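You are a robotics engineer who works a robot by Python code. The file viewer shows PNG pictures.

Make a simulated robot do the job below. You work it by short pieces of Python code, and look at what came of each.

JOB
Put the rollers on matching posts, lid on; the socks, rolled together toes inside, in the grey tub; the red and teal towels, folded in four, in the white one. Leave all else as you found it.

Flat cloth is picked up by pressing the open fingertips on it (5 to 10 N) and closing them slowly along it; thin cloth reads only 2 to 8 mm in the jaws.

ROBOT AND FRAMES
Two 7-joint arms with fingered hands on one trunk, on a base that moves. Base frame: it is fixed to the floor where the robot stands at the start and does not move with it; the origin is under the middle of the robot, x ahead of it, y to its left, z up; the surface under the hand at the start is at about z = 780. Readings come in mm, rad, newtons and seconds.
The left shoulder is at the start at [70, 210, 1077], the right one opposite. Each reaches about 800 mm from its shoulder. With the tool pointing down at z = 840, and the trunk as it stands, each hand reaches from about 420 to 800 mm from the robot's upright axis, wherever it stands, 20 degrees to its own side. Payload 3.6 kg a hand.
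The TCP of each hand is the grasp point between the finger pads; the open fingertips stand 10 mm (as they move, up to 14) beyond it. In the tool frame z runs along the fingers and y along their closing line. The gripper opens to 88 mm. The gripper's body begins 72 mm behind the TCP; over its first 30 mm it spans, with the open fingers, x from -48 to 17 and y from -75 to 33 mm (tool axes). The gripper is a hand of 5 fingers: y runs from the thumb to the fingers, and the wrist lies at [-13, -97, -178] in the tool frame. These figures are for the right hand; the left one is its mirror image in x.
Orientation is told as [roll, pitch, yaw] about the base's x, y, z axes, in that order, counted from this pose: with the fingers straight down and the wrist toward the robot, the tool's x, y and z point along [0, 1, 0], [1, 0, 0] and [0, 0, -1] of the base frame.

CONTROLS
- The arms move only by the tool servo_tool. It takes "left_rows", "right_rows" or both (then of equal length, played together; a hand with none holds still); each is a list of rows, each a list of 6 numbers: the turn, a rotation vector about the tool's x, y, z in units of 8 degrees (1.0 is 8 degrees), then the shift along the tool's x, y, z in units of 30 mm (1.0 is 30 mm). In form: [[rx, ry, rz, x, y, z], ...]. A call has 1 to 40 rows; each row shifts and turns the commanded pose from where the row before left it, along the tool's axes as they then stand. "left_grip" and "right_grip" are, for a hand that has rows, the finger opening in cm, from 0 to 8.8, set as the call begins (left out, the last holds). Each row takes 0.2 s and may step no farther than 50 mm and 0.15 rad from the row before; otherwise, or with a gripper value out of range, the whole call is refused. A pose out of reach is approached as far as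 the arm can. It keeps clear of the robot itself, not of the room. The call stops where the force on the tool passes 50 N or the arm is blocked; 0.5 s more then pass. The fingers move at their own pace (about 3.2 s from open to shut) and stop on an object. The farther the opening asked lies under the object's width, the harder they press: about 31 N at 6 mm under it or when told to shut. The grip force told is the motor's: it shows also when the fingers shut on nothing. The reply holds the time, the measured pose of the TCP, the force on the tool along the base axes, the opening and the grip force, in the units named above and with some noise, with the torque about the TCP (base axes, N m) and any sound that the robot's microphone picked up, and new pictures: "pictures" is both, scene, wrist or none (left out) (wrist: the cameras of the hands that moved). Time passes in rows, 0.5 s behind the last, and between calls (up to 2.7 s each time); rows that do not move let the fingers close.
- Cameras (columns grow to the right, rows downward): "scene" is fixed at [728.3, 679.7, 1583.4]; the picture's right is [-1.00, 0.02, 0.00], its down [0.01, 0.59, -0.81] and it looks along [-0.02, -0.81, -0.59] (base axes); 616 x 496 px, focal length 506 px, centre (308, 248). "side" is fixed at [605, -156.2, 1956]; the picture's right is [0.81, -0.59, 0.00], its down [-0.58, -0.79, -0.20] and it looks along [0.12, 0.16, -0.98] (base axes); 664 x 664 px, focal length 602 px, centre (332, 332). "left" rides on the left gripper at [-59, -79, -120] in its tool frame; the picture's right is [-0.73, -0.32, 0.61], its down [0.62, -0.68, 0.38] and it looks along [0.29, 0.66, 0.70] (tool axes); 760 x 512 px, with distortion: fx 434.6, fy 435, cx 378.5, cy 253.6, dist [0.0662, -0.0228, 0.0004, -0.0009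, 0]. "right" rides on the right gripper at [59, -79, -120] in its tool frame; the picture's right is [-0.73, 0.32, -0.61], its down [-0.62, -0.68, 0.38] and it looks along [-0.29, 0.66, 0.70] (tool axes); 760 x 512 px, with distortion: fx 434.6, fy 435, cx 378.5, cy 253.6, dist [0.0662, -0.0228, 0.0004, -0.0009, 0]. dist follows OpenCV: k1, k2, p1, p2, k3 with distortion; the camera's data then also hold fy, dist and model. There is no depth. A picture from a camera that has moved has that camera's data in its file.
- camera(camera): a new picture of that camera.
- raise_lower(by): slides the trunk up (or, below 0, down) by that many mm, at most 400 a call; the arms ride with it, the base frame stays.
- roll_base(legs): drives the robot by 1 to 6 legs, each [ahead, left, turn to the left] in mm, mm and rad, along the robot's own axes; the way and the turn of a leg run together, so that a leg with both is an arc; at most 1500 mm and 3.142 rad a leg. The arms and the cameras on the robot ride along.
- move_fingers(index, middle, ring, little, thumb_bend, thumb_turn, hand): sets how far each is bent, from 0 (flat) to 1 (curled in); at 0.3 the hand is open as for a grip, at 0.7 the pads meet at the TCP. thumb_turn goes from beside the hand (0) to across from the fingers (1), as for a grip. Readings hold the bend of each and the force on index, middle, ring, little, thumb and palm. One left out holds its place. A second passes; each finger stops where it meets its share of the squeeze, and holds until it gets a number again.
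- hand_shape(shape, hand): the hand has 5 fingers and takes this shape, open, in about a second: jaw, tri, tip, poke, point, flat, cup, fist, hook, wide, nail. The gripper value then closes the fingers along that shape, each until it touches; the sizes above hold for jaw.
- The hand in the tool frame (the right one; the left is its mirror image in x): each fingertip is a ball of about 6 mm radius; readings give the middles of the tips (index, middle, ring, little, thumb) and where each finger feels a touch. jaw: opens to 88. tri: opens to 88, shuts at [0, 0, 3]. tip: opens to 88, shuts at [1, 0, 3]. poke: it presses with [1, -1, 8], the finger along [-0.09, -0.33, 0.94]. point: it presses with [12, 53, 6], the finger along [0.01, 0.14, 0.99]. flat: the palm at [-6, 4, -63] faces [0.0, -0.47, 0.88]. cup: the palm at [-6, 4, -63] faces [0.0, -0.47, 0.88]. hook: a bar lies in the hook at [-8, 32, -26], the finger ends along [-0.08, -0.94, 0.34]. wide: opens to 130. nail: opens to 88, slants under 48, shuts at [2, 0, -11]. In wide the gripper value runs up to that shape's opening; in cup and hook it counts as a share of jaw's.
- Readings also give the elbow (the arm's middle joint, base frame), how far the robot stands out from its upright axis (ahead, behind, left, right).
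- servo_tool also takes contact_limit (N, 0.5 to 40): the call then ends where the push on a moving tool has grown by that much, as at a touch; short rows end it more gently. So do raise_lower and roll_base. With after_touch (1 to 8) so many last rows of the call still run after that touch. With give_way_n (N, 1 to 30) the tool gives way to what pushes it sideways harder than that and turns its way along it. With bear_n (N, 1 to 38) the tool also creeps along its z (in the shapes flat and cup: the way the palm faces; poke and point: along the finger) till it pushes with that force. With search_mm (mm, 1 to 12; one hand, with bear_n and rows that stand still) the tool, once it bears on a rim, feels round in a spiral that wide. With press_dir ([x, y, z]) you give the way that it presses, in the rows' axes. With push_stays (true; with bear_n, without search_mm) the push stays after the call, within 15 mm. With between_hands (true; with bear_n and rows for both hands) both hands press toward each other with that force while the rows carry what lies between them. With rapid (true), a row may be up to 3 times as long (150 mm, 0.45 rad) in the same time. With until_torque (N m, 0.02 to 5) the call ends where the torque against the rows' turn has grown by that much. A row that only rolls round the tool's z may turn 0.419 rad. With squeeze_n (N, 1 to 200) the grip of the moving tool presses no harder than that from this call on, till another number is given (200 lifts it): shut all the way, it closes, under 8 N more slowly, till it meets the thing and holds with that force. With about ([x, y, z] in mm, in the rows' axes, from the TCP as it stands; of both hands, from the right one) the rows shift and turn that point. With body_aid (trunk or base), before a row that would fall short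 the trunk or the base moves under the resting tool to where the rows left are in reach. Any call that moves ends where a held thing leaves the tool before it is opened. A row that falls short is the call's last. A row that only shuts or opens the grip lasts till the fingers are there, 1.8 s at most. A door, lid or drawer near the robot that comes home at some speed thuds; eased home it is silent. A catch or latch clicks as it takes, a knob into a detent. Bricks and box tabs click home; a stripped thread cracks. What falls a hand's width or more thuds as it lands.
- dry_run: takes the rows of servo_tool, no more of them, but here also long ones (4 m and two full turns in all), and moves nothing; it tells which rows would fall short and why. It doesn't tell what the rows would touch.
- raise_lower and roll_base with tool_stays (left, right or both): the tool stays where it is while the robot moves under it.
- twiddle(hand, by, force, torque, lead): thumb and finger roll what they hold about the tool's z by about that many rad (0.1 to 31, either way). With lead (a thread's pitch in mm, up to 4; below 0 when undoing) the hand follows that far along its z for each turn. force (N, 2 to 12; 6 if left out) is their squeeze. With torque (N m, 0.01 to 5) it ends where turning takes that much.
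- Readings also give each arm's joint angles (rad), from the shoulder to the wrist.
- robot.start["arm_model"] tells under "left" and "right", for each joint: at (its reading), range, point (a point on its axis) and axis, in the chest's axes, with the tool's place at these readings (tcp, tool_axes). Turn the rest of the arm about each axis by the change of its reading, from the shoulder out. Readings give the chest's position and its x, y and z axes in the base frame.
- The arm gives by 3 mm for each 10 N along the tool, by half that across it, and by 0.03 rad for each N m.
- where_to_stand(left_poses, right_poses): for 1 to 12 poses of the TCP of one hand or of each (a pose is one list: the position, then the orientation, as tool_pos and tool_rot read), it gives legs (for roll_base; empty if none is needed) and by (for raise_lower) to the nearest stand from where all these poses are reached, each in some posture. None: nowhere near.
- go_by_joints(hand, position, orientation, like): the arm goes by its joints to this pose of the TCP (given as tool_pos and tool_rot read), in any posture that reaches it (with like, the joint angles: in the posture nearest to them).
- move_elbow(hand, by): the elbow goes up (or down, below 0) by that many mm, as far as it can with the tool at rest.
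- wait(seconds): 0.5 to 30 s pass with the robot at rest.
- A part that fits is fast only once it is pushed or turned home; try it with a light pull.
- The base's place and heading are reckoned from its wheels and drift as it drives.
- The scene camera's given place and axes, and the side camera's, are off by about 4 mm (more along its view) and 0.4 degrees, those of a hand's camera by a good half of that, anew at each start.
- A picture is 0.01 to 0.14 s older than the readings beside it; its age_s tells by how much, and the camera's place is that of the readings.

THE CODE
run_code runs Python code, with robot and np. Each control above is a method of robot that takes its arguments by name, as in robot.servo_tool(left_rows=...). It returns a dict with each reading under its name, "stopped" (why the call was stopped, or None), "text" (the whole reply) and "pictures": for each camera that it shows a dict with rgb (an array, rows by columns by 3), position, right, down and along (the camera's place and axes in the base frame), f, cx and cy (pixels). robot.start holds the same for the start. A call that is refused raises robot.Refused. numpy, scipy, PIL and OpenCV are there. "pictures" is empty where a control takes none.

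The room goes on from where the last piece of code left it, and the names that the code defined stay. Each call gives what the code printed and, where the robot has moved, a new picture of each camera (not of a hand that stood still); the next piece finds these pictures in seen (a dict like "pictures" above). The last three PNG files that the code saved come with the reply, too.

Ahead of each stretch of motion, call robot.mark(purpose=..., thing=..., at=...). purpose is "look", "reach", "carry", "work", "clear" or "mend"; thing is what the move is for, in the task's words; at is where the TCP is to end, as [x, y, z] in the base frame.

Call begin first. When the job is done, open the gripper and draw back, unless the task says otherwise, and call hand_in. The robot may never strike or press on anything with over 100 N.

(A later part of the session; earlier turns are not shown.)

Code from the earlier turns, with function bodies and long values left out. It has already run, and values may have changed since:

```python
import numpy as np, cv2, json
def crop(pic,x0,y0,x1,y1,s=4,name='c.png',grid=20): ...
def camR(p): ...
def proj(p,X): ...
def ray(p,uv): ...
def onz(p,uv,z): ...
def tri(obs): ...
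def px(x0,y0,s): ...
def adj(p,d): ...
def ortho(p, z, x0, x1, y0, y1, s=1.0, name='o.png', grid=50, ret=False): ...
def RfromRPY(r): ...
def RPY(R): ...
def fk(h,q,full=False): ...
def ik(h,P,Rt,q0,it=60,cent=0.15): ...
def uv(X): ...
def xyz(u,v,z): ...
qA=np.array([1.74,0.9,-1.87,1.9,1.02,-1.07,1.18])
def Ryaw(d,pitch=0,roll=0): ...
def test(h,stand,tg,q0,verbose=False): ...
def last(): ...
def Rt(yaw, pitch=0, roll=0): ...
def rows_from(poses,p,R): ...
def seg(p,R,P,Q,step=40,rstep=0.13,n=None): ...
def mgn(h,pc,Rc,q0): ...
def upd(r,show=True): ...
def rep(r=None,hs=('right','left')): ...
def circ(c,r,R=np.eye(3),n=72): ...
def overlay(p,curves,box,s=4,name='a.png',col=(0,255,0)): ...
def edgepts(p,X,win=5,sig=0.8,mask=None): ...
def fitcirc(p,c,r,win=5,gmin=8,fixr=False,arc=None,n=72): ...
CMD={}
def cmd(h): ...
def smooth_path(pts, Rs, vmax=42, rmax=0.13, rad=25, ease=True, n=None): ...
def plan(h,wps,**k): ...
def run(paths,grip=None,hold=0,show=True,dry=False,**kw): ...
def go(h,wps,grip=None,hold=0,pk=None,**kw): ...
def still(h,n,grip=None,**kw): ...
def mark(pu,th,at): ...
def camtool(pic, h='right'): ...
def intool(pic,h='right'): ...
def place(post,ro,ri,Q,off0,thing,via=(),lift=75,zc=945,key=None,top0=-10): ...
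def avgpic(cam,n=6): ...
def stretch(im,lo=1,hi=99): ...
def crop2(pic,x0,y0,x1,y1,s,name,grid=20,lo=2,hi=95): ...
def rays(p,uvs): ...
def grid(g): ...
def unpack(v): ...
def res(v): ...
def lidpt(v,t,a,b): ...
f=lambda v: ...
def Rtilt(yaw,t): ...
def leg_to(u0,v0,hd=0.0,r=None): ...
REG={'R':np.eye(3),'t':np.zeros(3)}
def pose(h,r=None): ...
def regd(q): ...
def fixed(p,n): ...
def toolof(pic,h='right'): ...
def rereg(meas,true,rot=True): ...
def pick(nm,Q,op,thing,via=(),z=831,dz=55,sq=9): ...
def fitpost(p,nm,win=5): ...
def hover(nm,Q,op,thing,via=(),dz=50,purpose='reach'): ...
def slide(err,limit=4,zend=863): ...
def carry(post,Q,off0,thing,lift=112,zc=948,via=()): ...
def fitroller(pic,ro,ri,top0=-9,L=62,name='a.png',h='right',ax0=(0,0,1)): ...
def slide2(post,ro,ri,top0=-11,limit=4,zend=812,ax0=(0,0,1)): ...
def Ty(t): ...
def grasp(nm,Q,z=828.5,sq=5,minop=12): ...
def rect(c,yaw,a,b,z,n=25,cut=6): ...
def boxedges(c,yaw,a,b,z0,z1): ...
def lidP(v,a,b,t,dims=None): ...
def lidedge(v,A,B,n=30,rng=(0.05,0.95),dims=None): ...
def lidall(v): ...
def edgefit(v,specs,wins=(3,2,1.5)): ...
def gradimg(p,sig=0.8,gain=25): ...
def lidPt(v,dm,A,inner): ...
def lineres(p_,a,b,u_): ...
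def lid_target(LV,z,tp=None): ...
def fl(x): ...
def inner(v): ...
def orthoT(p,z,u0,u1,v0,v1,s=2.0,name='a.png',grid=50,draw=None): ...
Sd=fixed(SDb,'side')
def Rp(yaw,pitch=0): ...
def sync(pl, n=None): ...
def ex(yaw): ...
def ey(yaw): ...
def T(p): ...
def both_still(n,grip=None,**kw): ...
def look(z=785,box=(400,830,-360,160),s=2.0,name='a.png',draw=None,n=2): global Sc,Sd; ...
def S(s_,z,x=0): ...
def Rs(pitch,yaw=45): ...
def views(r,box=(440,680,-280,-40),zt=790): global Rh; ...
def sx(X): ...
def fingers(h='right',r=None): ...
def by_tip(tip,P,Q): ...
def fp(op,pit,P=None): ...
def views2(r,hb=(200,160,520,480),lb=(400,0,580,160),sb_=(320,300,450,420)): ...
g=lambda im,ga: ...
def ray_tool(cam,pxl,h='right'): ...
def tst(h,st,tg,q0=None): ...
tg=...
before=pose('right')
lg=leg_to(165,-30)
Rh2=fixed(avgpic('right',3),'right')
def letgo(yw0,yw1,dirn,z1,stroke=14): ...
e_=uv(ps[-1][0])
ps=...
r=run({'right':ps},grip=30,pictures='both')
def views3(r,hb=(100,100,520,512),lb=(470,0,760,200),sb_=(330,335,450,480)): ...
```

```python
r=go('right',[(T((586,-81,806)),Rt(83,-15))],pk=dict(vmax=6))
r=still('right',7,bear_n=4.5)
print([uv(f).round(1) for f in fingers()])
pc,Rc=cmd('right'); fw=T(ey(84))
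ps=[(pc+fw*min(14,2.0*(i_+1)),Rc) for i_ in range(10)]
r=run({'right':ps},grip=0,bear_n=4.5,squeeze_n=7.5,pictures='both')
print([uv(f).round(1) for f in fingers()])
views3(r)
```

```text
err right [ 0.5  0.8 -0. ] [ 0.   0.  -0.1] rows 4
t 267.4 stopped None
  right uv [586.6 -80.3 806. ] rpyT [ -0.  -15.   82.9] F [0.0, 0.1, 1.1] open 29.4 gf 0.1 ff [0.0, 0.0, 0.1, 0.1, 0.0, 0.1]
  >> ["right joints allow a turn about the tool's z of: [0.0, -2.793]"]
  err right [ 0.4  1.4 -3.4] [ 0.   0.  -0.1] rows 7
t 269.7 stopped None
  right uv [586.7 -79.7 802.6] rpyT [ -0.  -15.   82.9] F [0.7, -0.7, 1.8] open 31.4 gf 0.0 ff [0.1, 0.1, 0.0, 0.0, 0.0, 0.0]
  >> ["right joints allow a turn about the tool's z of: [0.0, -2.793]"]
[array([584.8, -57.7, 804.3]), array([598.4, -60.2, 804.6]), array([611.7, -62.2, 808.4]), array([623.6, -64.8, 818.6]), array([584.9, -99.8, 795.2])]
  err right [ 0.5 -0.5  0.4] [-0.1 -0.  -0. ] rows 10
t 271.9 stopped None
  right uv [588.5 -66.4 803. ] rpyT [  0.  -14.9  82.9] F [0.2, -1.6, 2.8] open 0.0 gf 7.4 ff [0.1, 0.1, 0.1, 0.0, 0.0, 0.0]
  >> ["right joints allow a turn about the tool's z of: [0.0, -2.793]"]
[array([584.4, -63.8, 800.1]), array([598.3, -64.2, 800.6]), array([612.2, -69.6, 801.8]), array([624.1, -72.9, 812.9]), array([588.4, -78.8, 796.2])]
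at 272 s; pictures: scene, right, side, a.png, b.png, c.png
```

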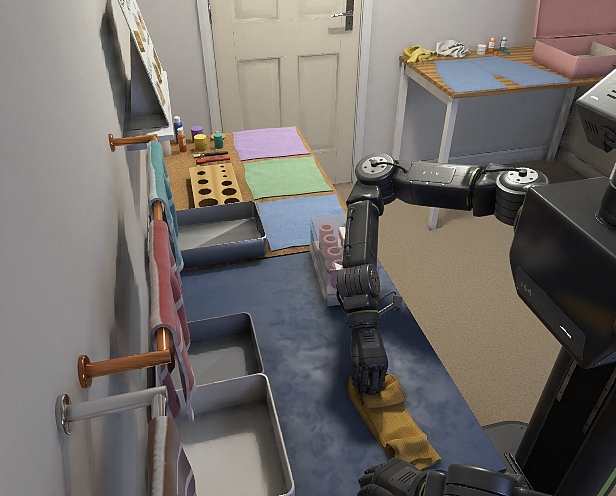

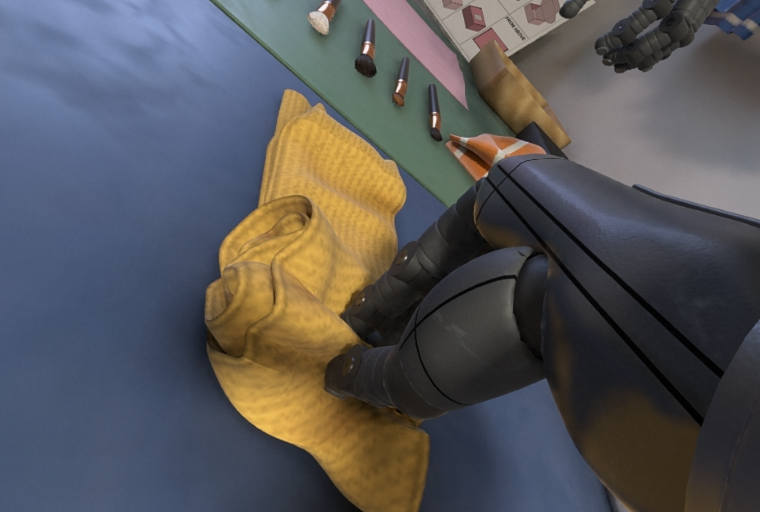

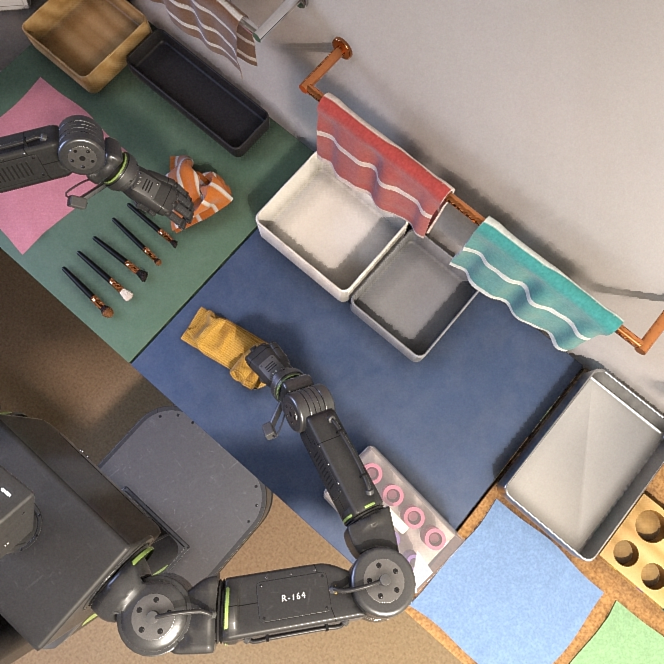

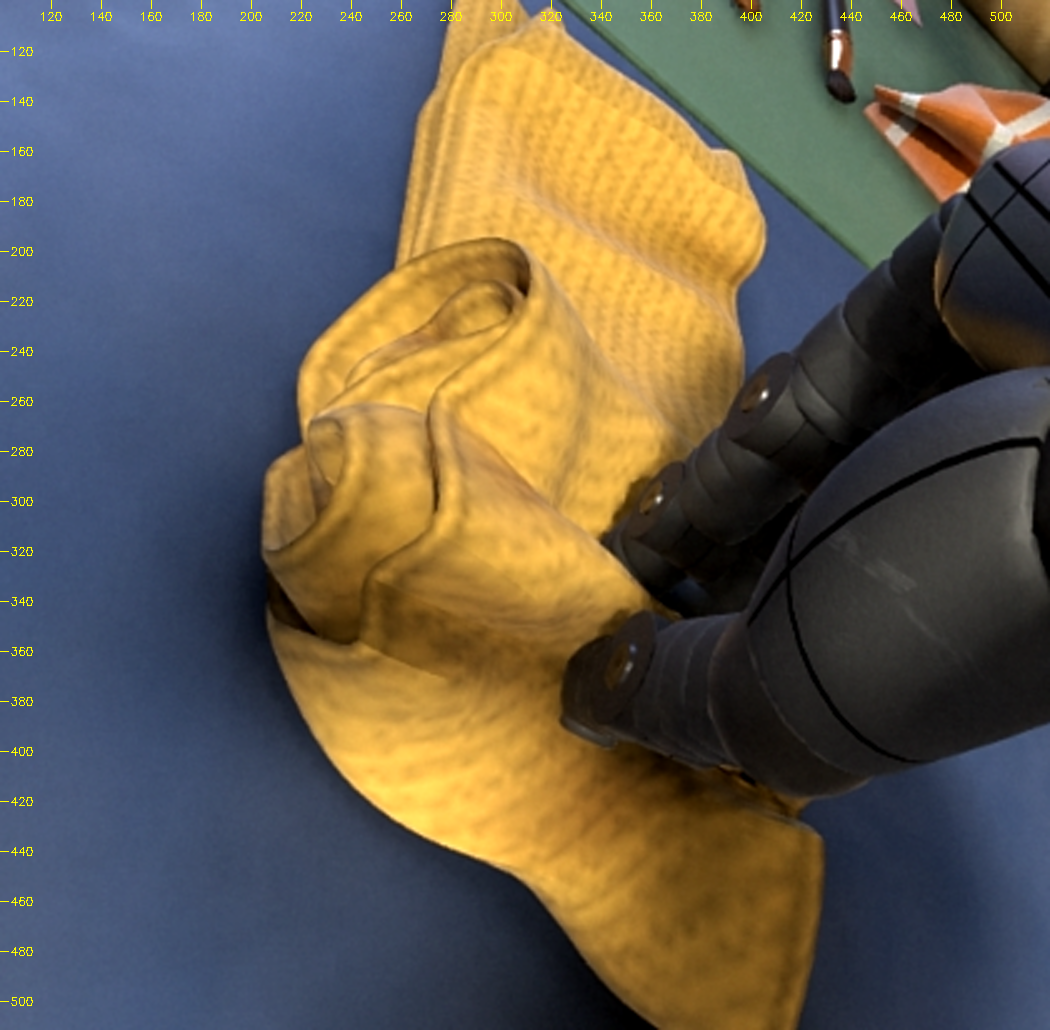

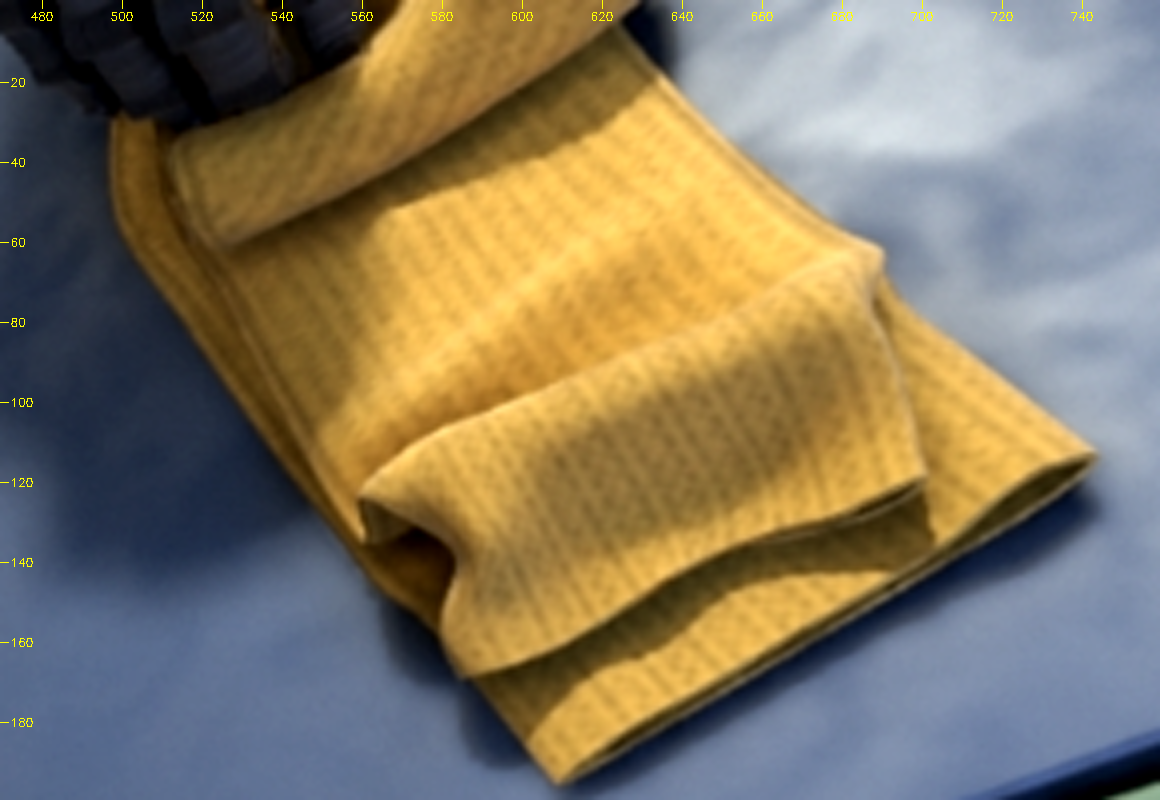

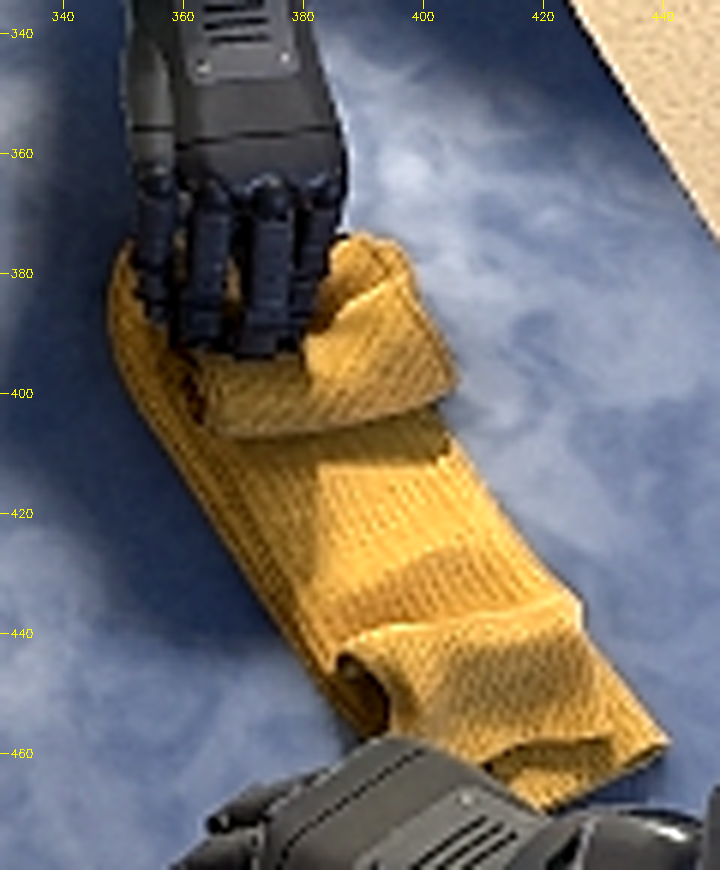

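```python
ps=plan('right',[(T((589,-58,824)),Rt(86,-8)),(T((586,-26,842)),Rt(97,12)),(T((580,6,832)),Rt(106,33)),(T((577,22,816)),Rt(109,42))],vmax=10,rmax=0.11)
d_=run({'right':ps},dry=True); print(d_[:200])
if d_.startswith('every'):
    mark('work','roll the socks (fourth turn)',T((577,22,816)))
    r=run({'right':ps},pictures='both')
    print([uv(f).round(1) for f in fingers()]); views3(r)
```

```text
every row is in reach
right fingertips at the last pose, as now bent (base frame): [[558.0, 152.0, 812.0], [568.0, 160.0, 810.0], [582.0, 167.0, 815.0], [587.0, 180.0, 822.0], [568.0, 144.0, 821.0]]
  err right [-0.8  0.8 -1.4] [0.  0.  0.2] rows 13
t 275.1 stopped None
  right uv [576.5  23.  814.6] rpyT [  0.   42.  109.2] F [-2.2, -0.4, 0.6] open 0.0 gf 7.7 ff [0.0, 0.1, 0.1, 0.0, 0.1, 0.1]
  >> ["right joints allow a turn about the tool's z of: [1.396, -0.698]"]
[array([572.7,  20.4, 811.3]), array([585.5,  25.4, 811.6]), array([598.4,  28.3, 815. ]), array([608.2,  41.6, 821.7]), array([580.1,  10.5, 819.9])]
at 275 s; pictures: scene, right, side, a.png, b.png, c.png
```

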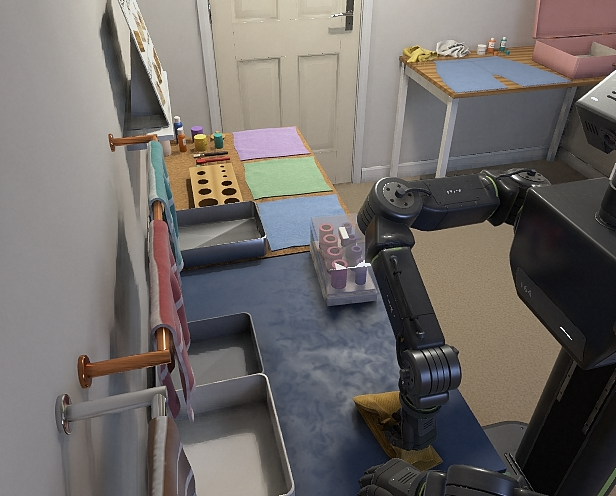

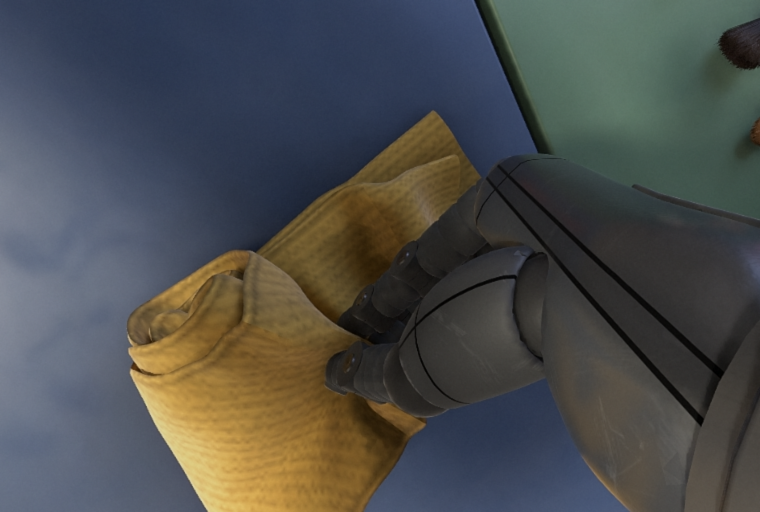

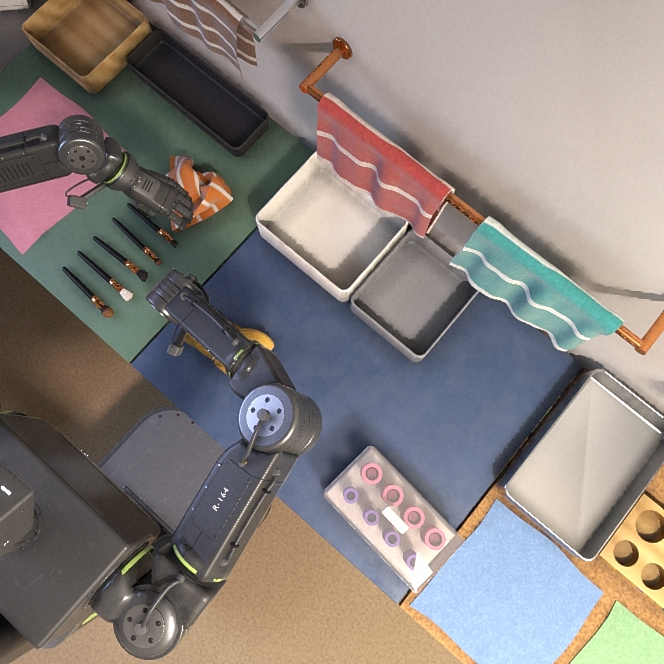

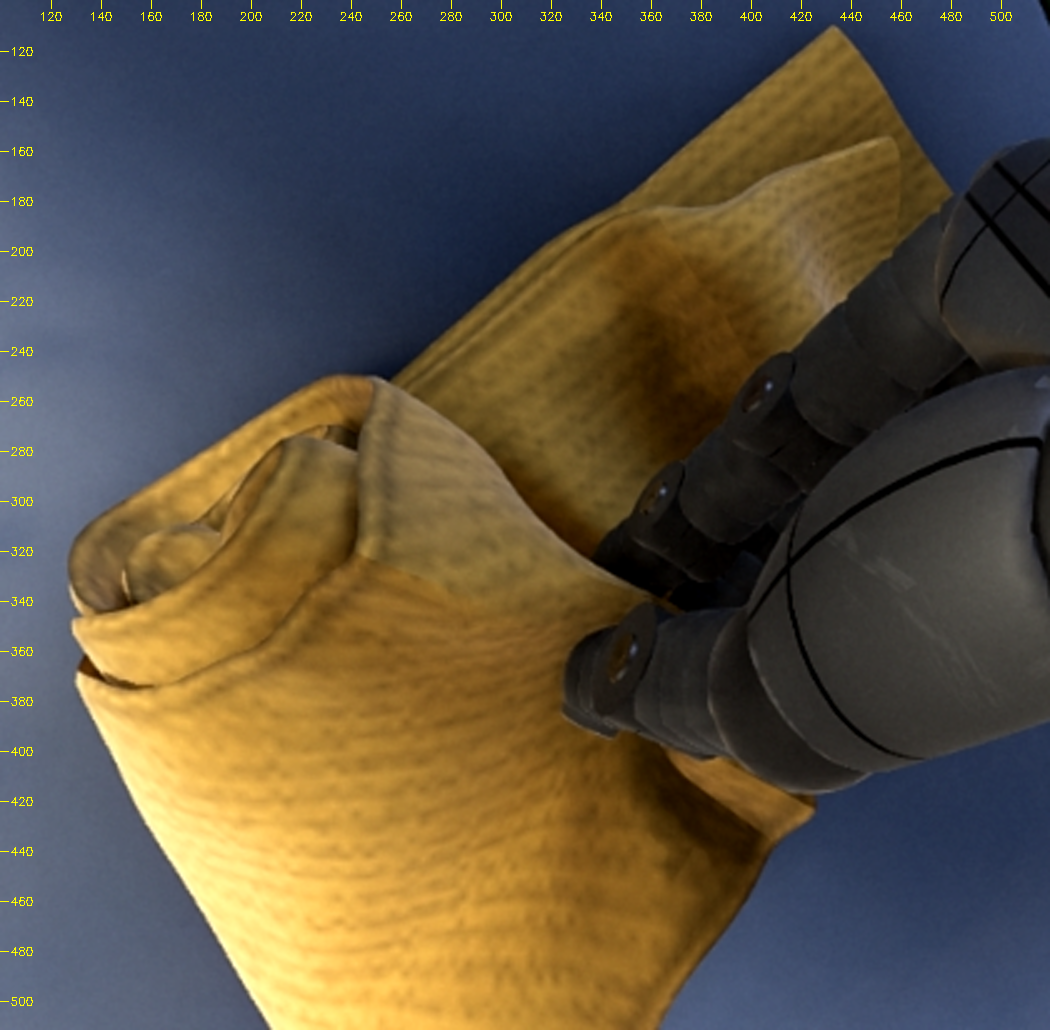

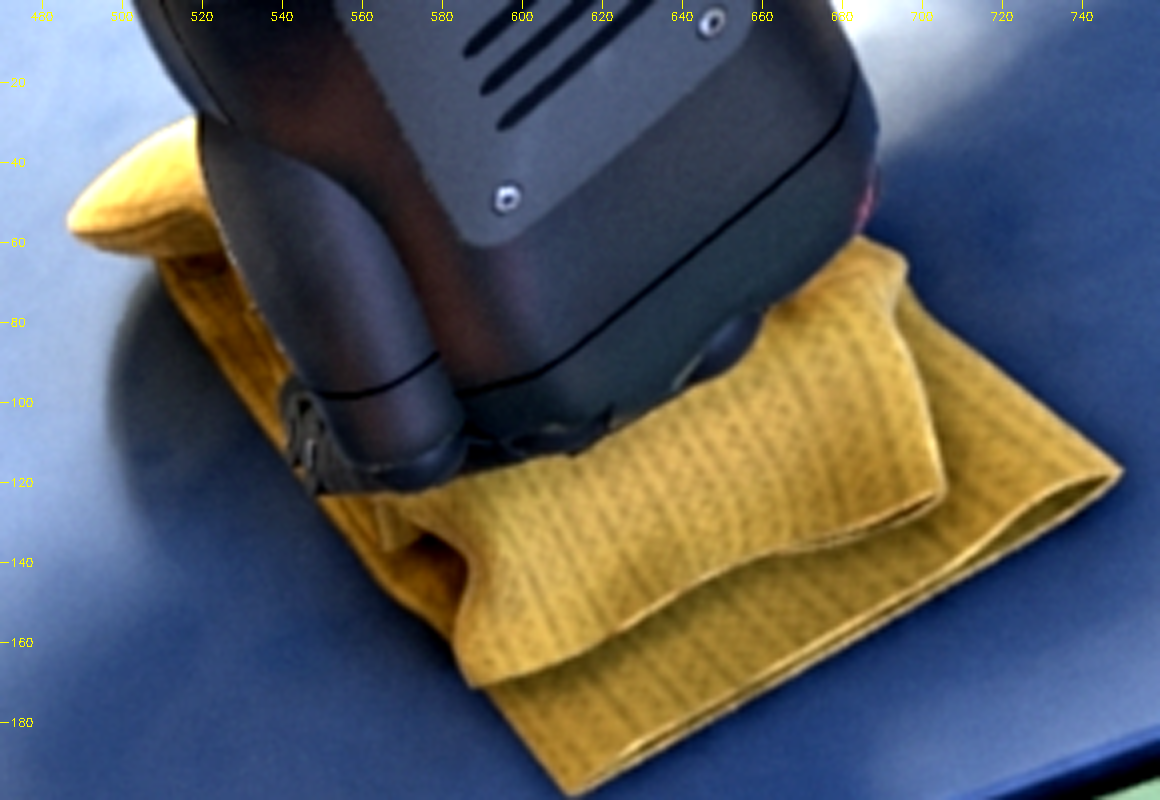

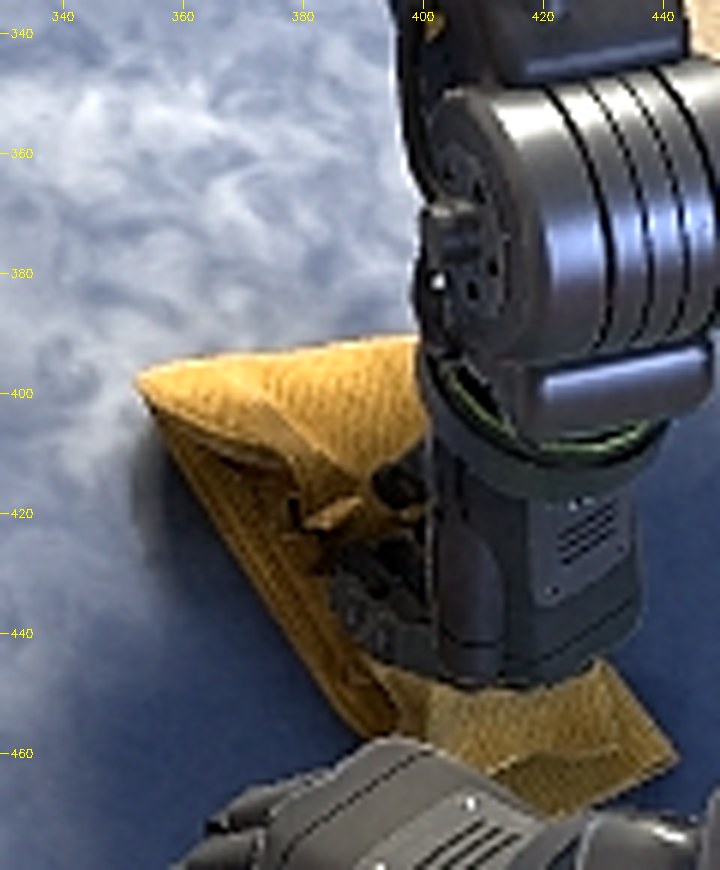

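```python
Rh=fixed(avgpic('right',3),'right'); Lf=fixed(avgpic('left',4),'left'); Sc=fixed(avgpic('scene',6),'scene')
_=look(800,(470,680,-130,130),3.5,'c.png',n=5)
_=orthoT(Rh,800,470,680,-100,130,4,'a.png',grid=20)
for nm,l_ in [('back-right',[(Sc,(352,398)),(Lf,(487,55)),(Sd,(274,347))])]:
    X_=tri(l_); X_=X_[0] if isinstance(X_,tuple) else X_
    print(nm,uv(X_).round(1))
for p_ in [(353,398),(380,393),(398,390)]: print(p_,[uv(onz(Sc,p_,z_))[:2].round().tolist() for z_ in (795,805,815)])
for p_ in [(131,371),(165,445),(207,512),(250,251),(433,111)]: print(p_,[uv(onz(Rh,p_,z_))[:2].round().tolist() for z_ in (783,795,805,815)])
print([uv(onz(Lf,p_,781)).round() for p_ in [(750,117),(612,198)]])
```

```text
back-right [636.8 -65.8 792.7]
(353, 398) [[634.0, -62.0], [637.0, -55.0], [640.0, -48.0]]
(380, 393) [[581.0, -60.0], [585.0, -53.0], [588.0, -46.0]]
(398, 390) [[545.0, -58.0], [549.0, -51.0], [553.0, -44.0]]
(131, 371) [[551.0, -57.0], [549.0, -52.0], [547.0, -47.0], [545.0, -42.0]]
(165, 445) [[583.0, -65.0], [579.0, -59.0], [575.0, -53.0], [571.0, -48.0]]
(207, 512) [[618.0, -68.0], [610.0, -62.0], [604.0, -57.0], [599.0, -51.0]]
(250, 251) [[535.0, 2.0], [534.0, 4.0], [532.0, 5.0], [531.0, 6.0]]
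(433, 111) [[524.0, 92.0], [523.0, 87.0], [523.0, 83.0], [522.0, 79.0]]
[array([523.,  91., 781.]), array([598., 107., 781.])]
at 275 s; pictures: c.png, a.png
```

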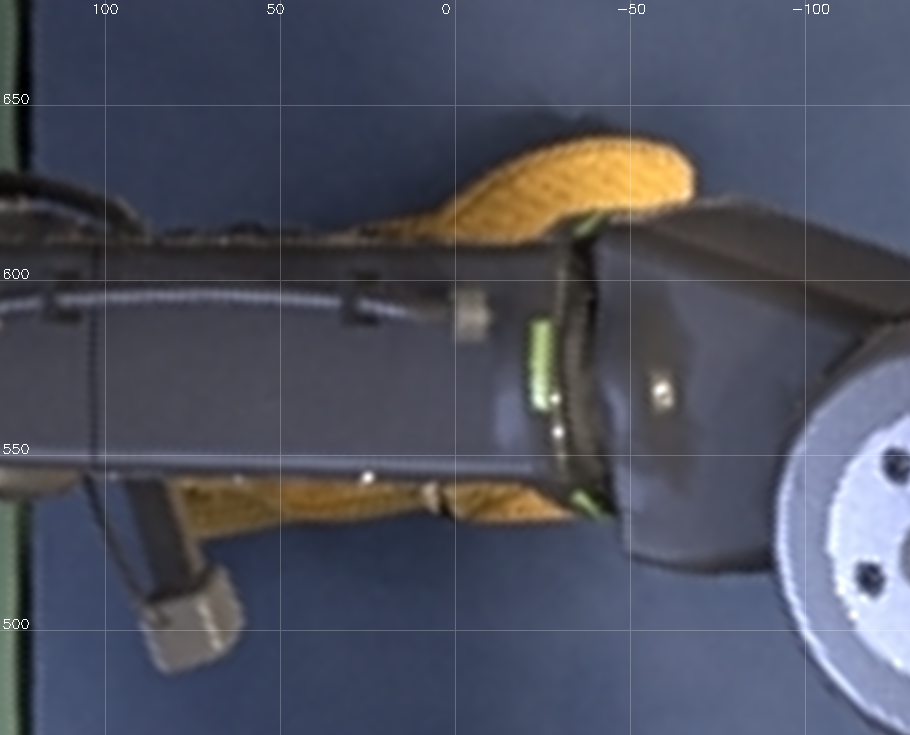

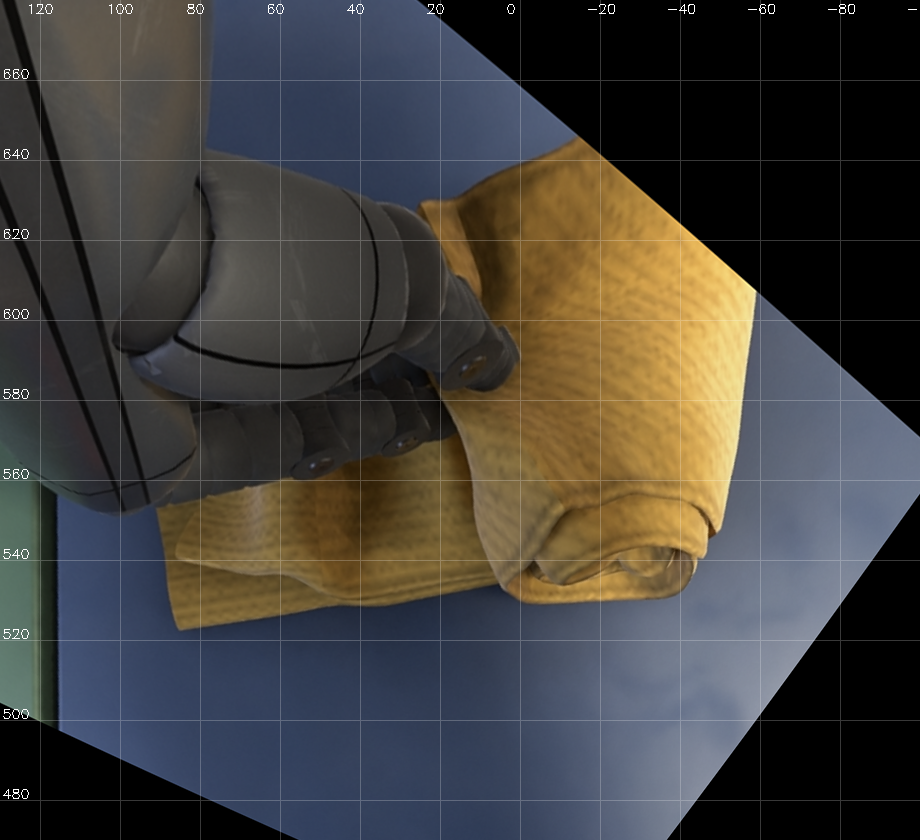

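```python
ps=letgo(109,102,102,819)
print([uv(p_[0]).round().tolist() for p_ in ps])
e_=uv(ps[-1][0])
ps+=smooth_path([ps[-1][0],T((e_[0],e_[1]-2,852)),T((585,-26,848)),T((585,-27,812))],[ps[-1][1],Rt(100,-5),Rt(93,-14),Rt(92,-16)],vmax=16,rmax=0.12,rad=12)
mark('reach','the back of the sock roll',T((585,-27,803)))
r=run({'right':ps},grip=30,pictures='both')
print([uv(f).round(1) for f in fingers()])
views3(r)
```

```text
[[578.0, 22.0, 818.0], [577.0, 23.0, 819.0], [577.0, 26.0, 819.0], [576.0, 29.0, 819.0], [575.0, 33.0, 820.0], [574.0, 38.0, 821.0], [574.0, 41.0, 822.0], [574.0, 45.0, 823.0], [573.0, 48.0, 823.0]]
  err right [-0.4  0.6 -0.8] [-0.2 -0.   0.2] rows 19
t 279.6 stopped None
  right uv [584.8 -26.3 811.2] rpyT [ -0.  -15.8  92.2] F [0.2, -0.5, 0.9] open 29.4 gf 0.1 ff [0.0, 0.1, 0.0, 0.0, 0.0, 0.0]
  >> ["right joints allow a turn about the tool's z of: [0.175, -2.618]"]
[array([579.1,  -5.1, 813.8]), array([593. ,  -5.6, 814.5]), array([606.9,  -4.3, 815.8]), array([620. ,  -6.2, 827.3]), array([584.2, -45.8, 802.4])]
at 280 s; pictures: scene, right, side, a.png, b.png, c.png
```

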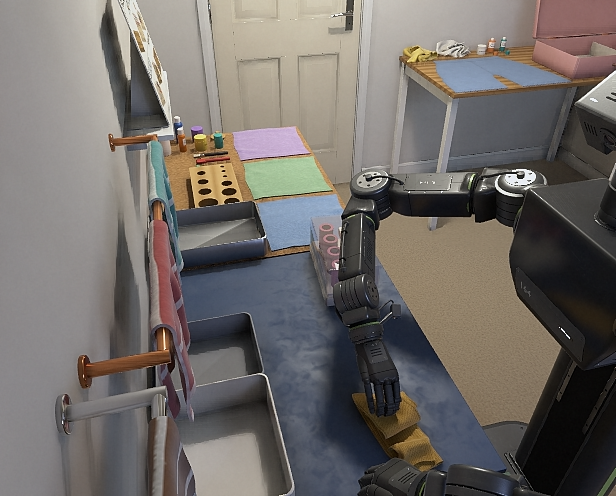

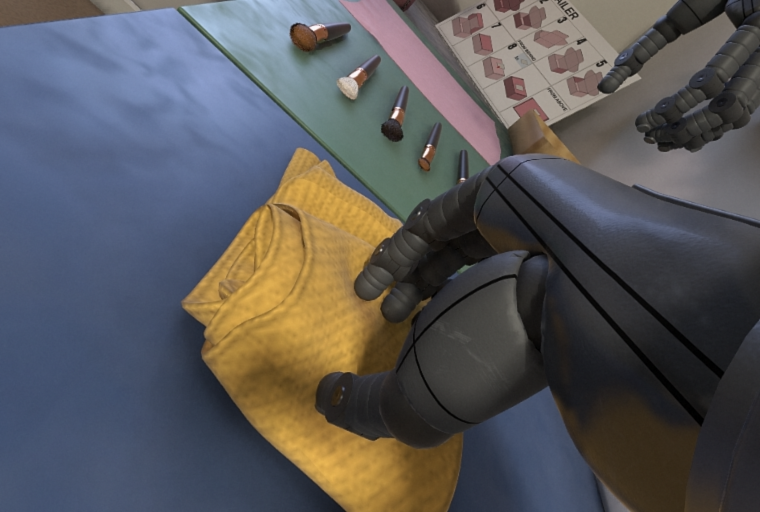

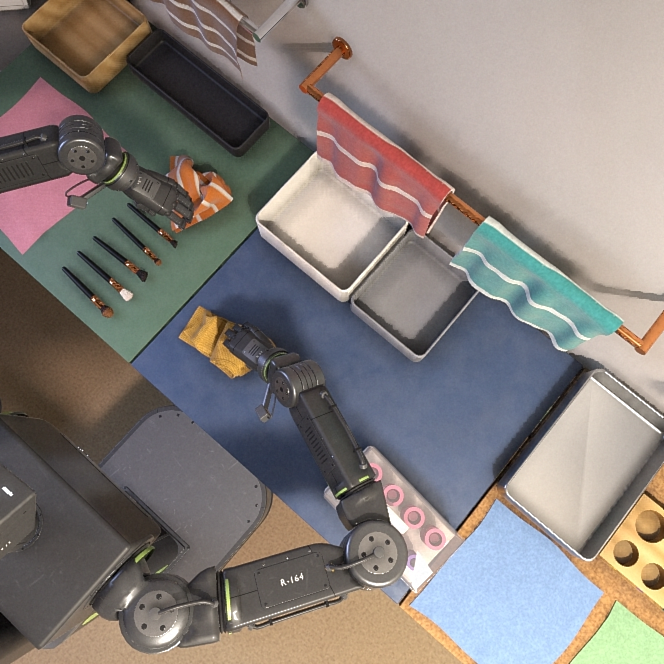

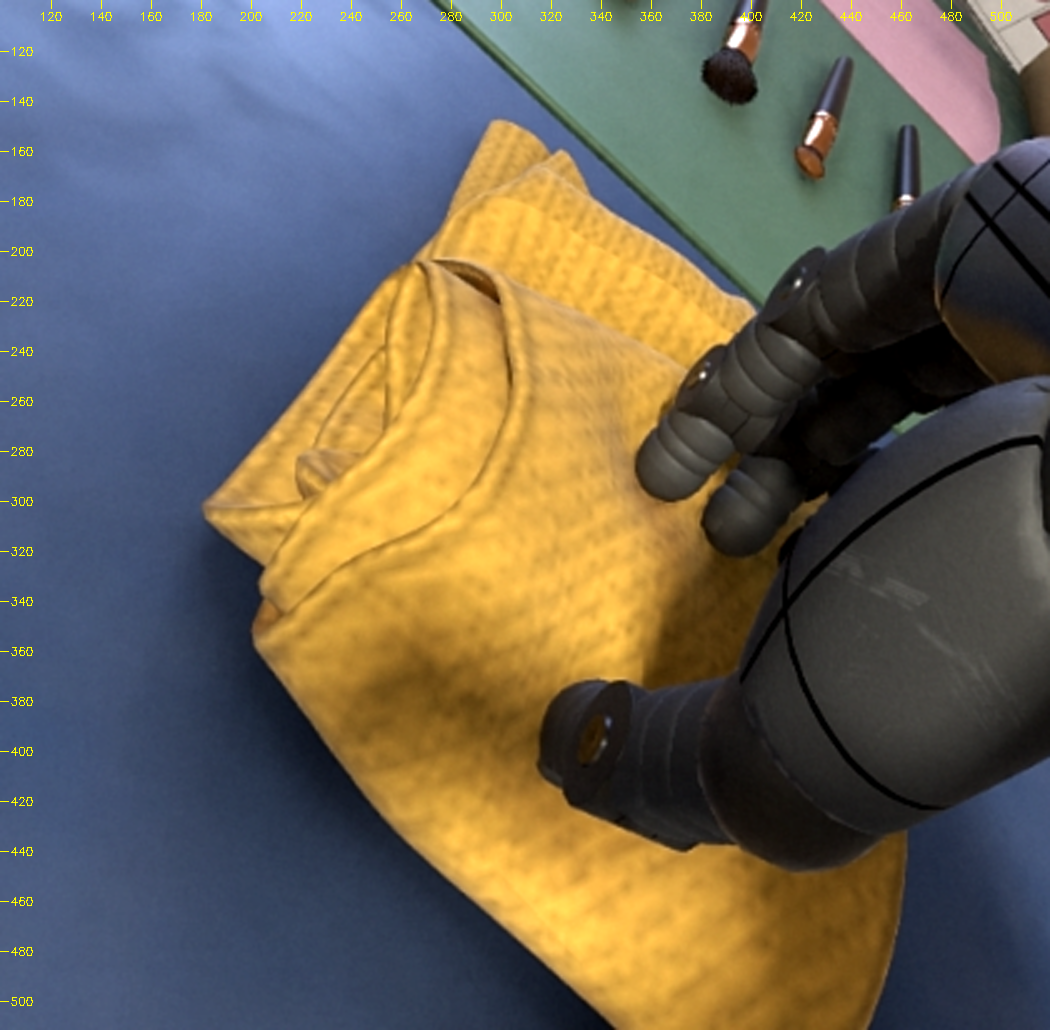

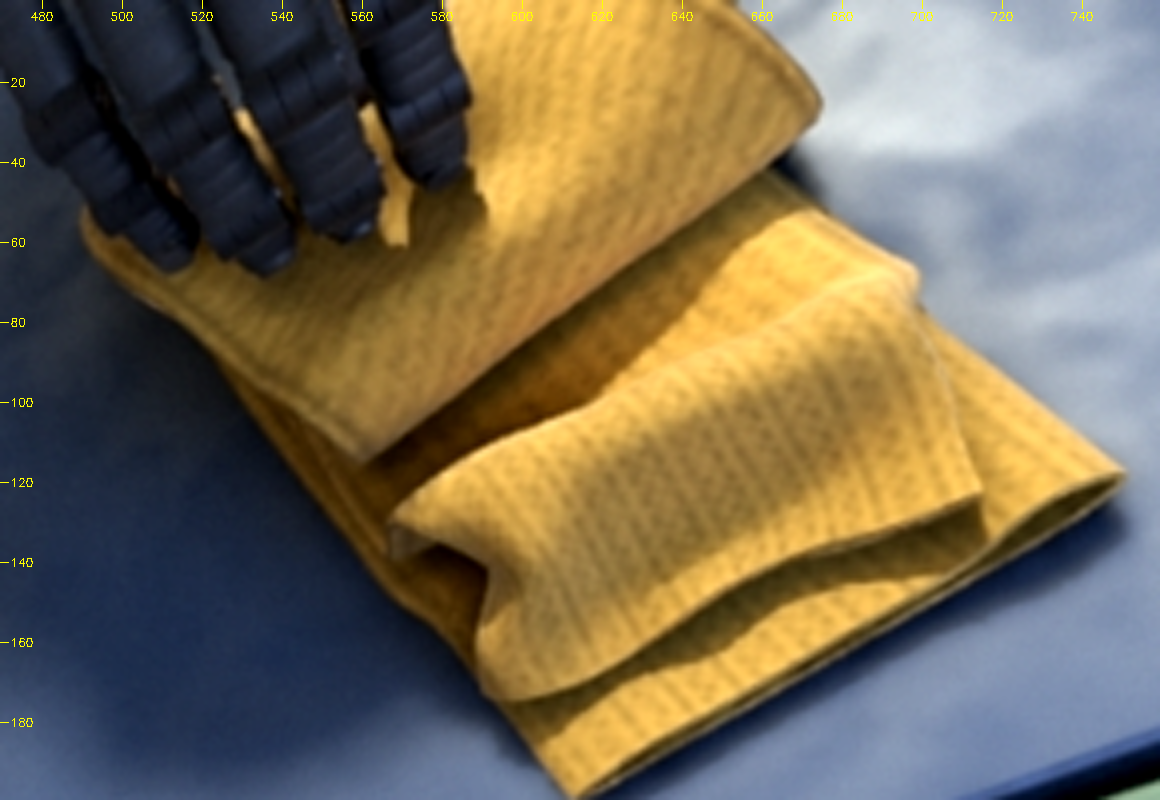

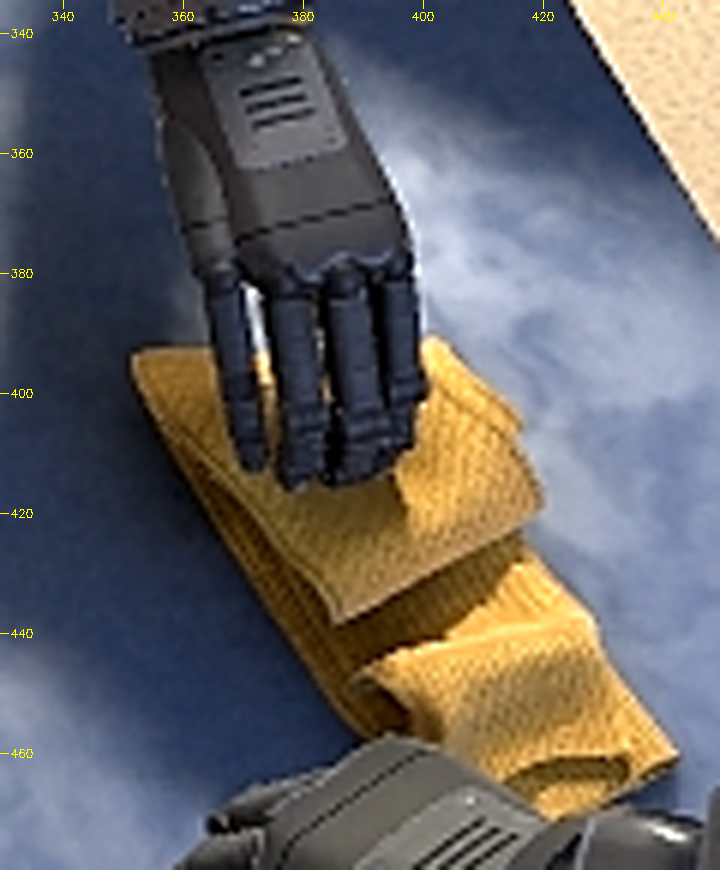

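```python
rep(last(),['left','right'])
Rh=fixed(avgpic('right',3),'right'); Lf=fixed(avgpic('left',4),'left'); Sc=fixed(avgpic('scene',6),'scene')
_=look(797,(470,680,-130,130),3.5,'c.png',n=5)
for p_ in [(352,393),(365,393),(402,391)]: print(p_,[uv(onz(Sc,p_,z_))[:2].round().tolist() for z_ in (790,800,810)])
for p_ in [(203,358),(258,432),(345,512)]: print(p_,[uv(onz(Rh,p_,z_))[:2].round().tolist() for z_ in (785,792,800)])
for nm,l_ in [('front-right',[(Sc,(386,438)),(Lf,(560,115))]),('front-left',[(Sc,(420,419)),(Lf,(675,28))])]:
    X_=tri(l_); X_=X_[0] if isinstance(X_,tuple) else X_
    print(nm,uv(X_).round(1))
```

```text
t 279.6 stopped None
  left uv [672.  215.  930.2] rpyT [  0.4   0.  -70.2] F [-0.9, 0.3, 0.3] open 47.2 gf 0.0 ff [0.0, 0.1, 0.0, 0.0, 0.0, 0.1]
  right uv [584.8 -26.3 811.2] rpyT [ -0.  -15.8  92.2] F [0.2, -0.5, 0.9] open 29.4 gf 0.1 ff [0.0, 0.1, 0.0, 0.0, 0.0, 0.0]
(352, 393) [[631.0, -77.0], [634.0, -70.0], [637.0, -63.0]]
(365, 393) [[607.0, -71.0], [610.0, -64.0], [613.0, -57.0]]
(402, 391) [[537.0, -57.0], [541.0, -50.0], [545.0, -43.0]]
(203, 358) [[547.0, -51.0], [546.0, -56.0], [545.0, -62.0]]
(258, 432) [[573.0, -61.0], [571.0, -65.0], [568.0, -70.0]]
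(345, 512) [[610.0, -66.0], [605.0, -70.0], [600.0, -75.0]]
front-right [606.2  32.9 793.3]
front-left [528.2   6.6 785.6]
at 280 s; pictures: c.png
```

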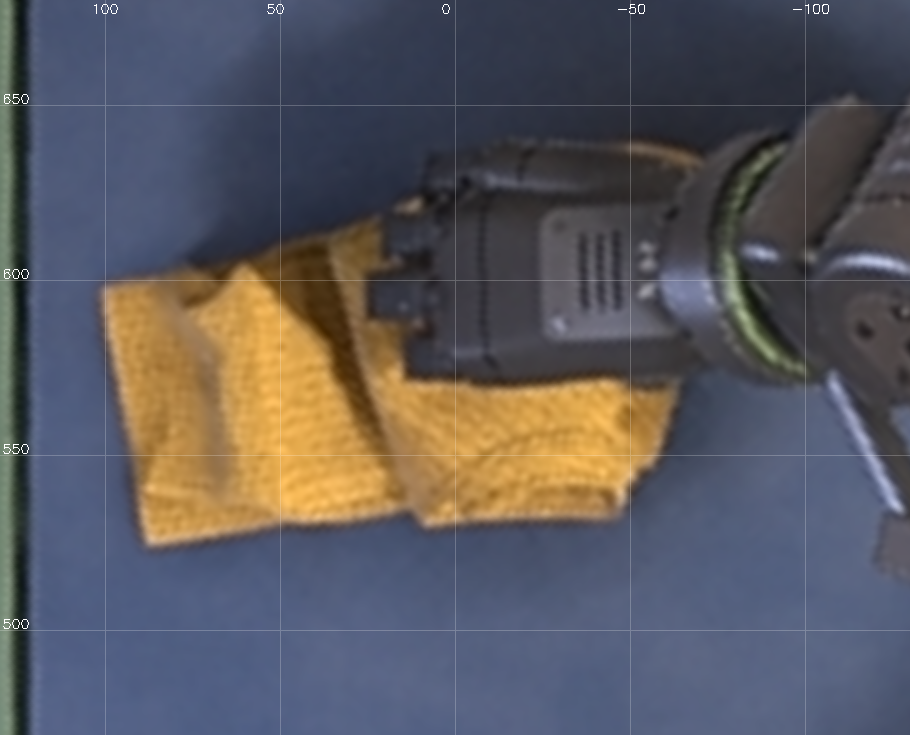

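```python
r=go('right',[(T((585,-29,826)),Rt(91,-15)),(T((584,-43,825)),Rt(88,-14)),(T((584,-43,803)),Rt(88,-14))],grip=34,pk=dict(vmax=9,rad=7))
r=still('right',7,bear_n=4.5)
print([uv(f).round(1) for f in fingers()])
pc,Rc=cmd('right'); fw=T(ey(90))
ps=[(pc+fw*min(15,2.0*(i_+1)),Rc) for i_ in range(11)]
r=run({'right':ps},grip=0,bear_n=4.5,squeeze_n=7.5,pictures='both')
print([uv(f).round(1) for f in fingers()])
views3(r)
```

```text
err right [-0.6  0.9 -0.9] [0.4 0.2 0.2] rows 7
t 281.8 stopped None
  right uv [583.7 -42.  802.1] rpyT [  0.1 -14.4  88.2] F [0.0, 0.5, 1.5] open 34.3 gf 0.1 ff [0.1, 0.0, 0.0, 0.0, 0.0, 0.0]
  >> ["right joints allow a turn about the tool's z of: [0.0, -2.793]"]
  err right [-1.   1.3 -3.4] [0.5 0.2 0.2] rows 7
t 283.6 stopped None
  right uv [583.4 -41.5 799.6] rpyT [  0.1 -14.5  88.2] F [0.7, 0.4, 3.1] open 34.0 gf 0.0 ff [0.1, 0.1, 0.0, 0.1, 0.1, 0.0]
  >> ["right joints allow a turn about the tool's z of: [0.0, -2.793]"]
[array([579. , -18.4, 802. ]), array([593.3, -19.3, 802.8]), array([607.1, -18.6, 804.8]), array([620.2, -21.3, 815.5]), array([582.3, -63.5, 791.1])]
  err right [ 0.8 -1.7  3. ] [-0.1 -0.  -0. ] rows 11
t 286.2 stopped None
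  right uv [583.8 -28.3 802.6] rpyT [  0.1 -14.4  88.2] F [0.6, -1.5, 4.1] open 1.7 gf 7.3 ff [0.0, 0.0, 0.0, 0.0, 0.0, 0.0]
  >> ["right joints allow a turn about the tool's z of: [0.0, -2.793]"]
[array([579.2, -19.3, 800.6]), array([594.1, -20.5, 800.6]), array([607.7, -27.5, 802.3]), array([620.3, -29.3, 812.7]), array([583.5, -37.2, 796.7])]
at 287 s; pictures: scene, right, side, a.png, b.png, c.png
```

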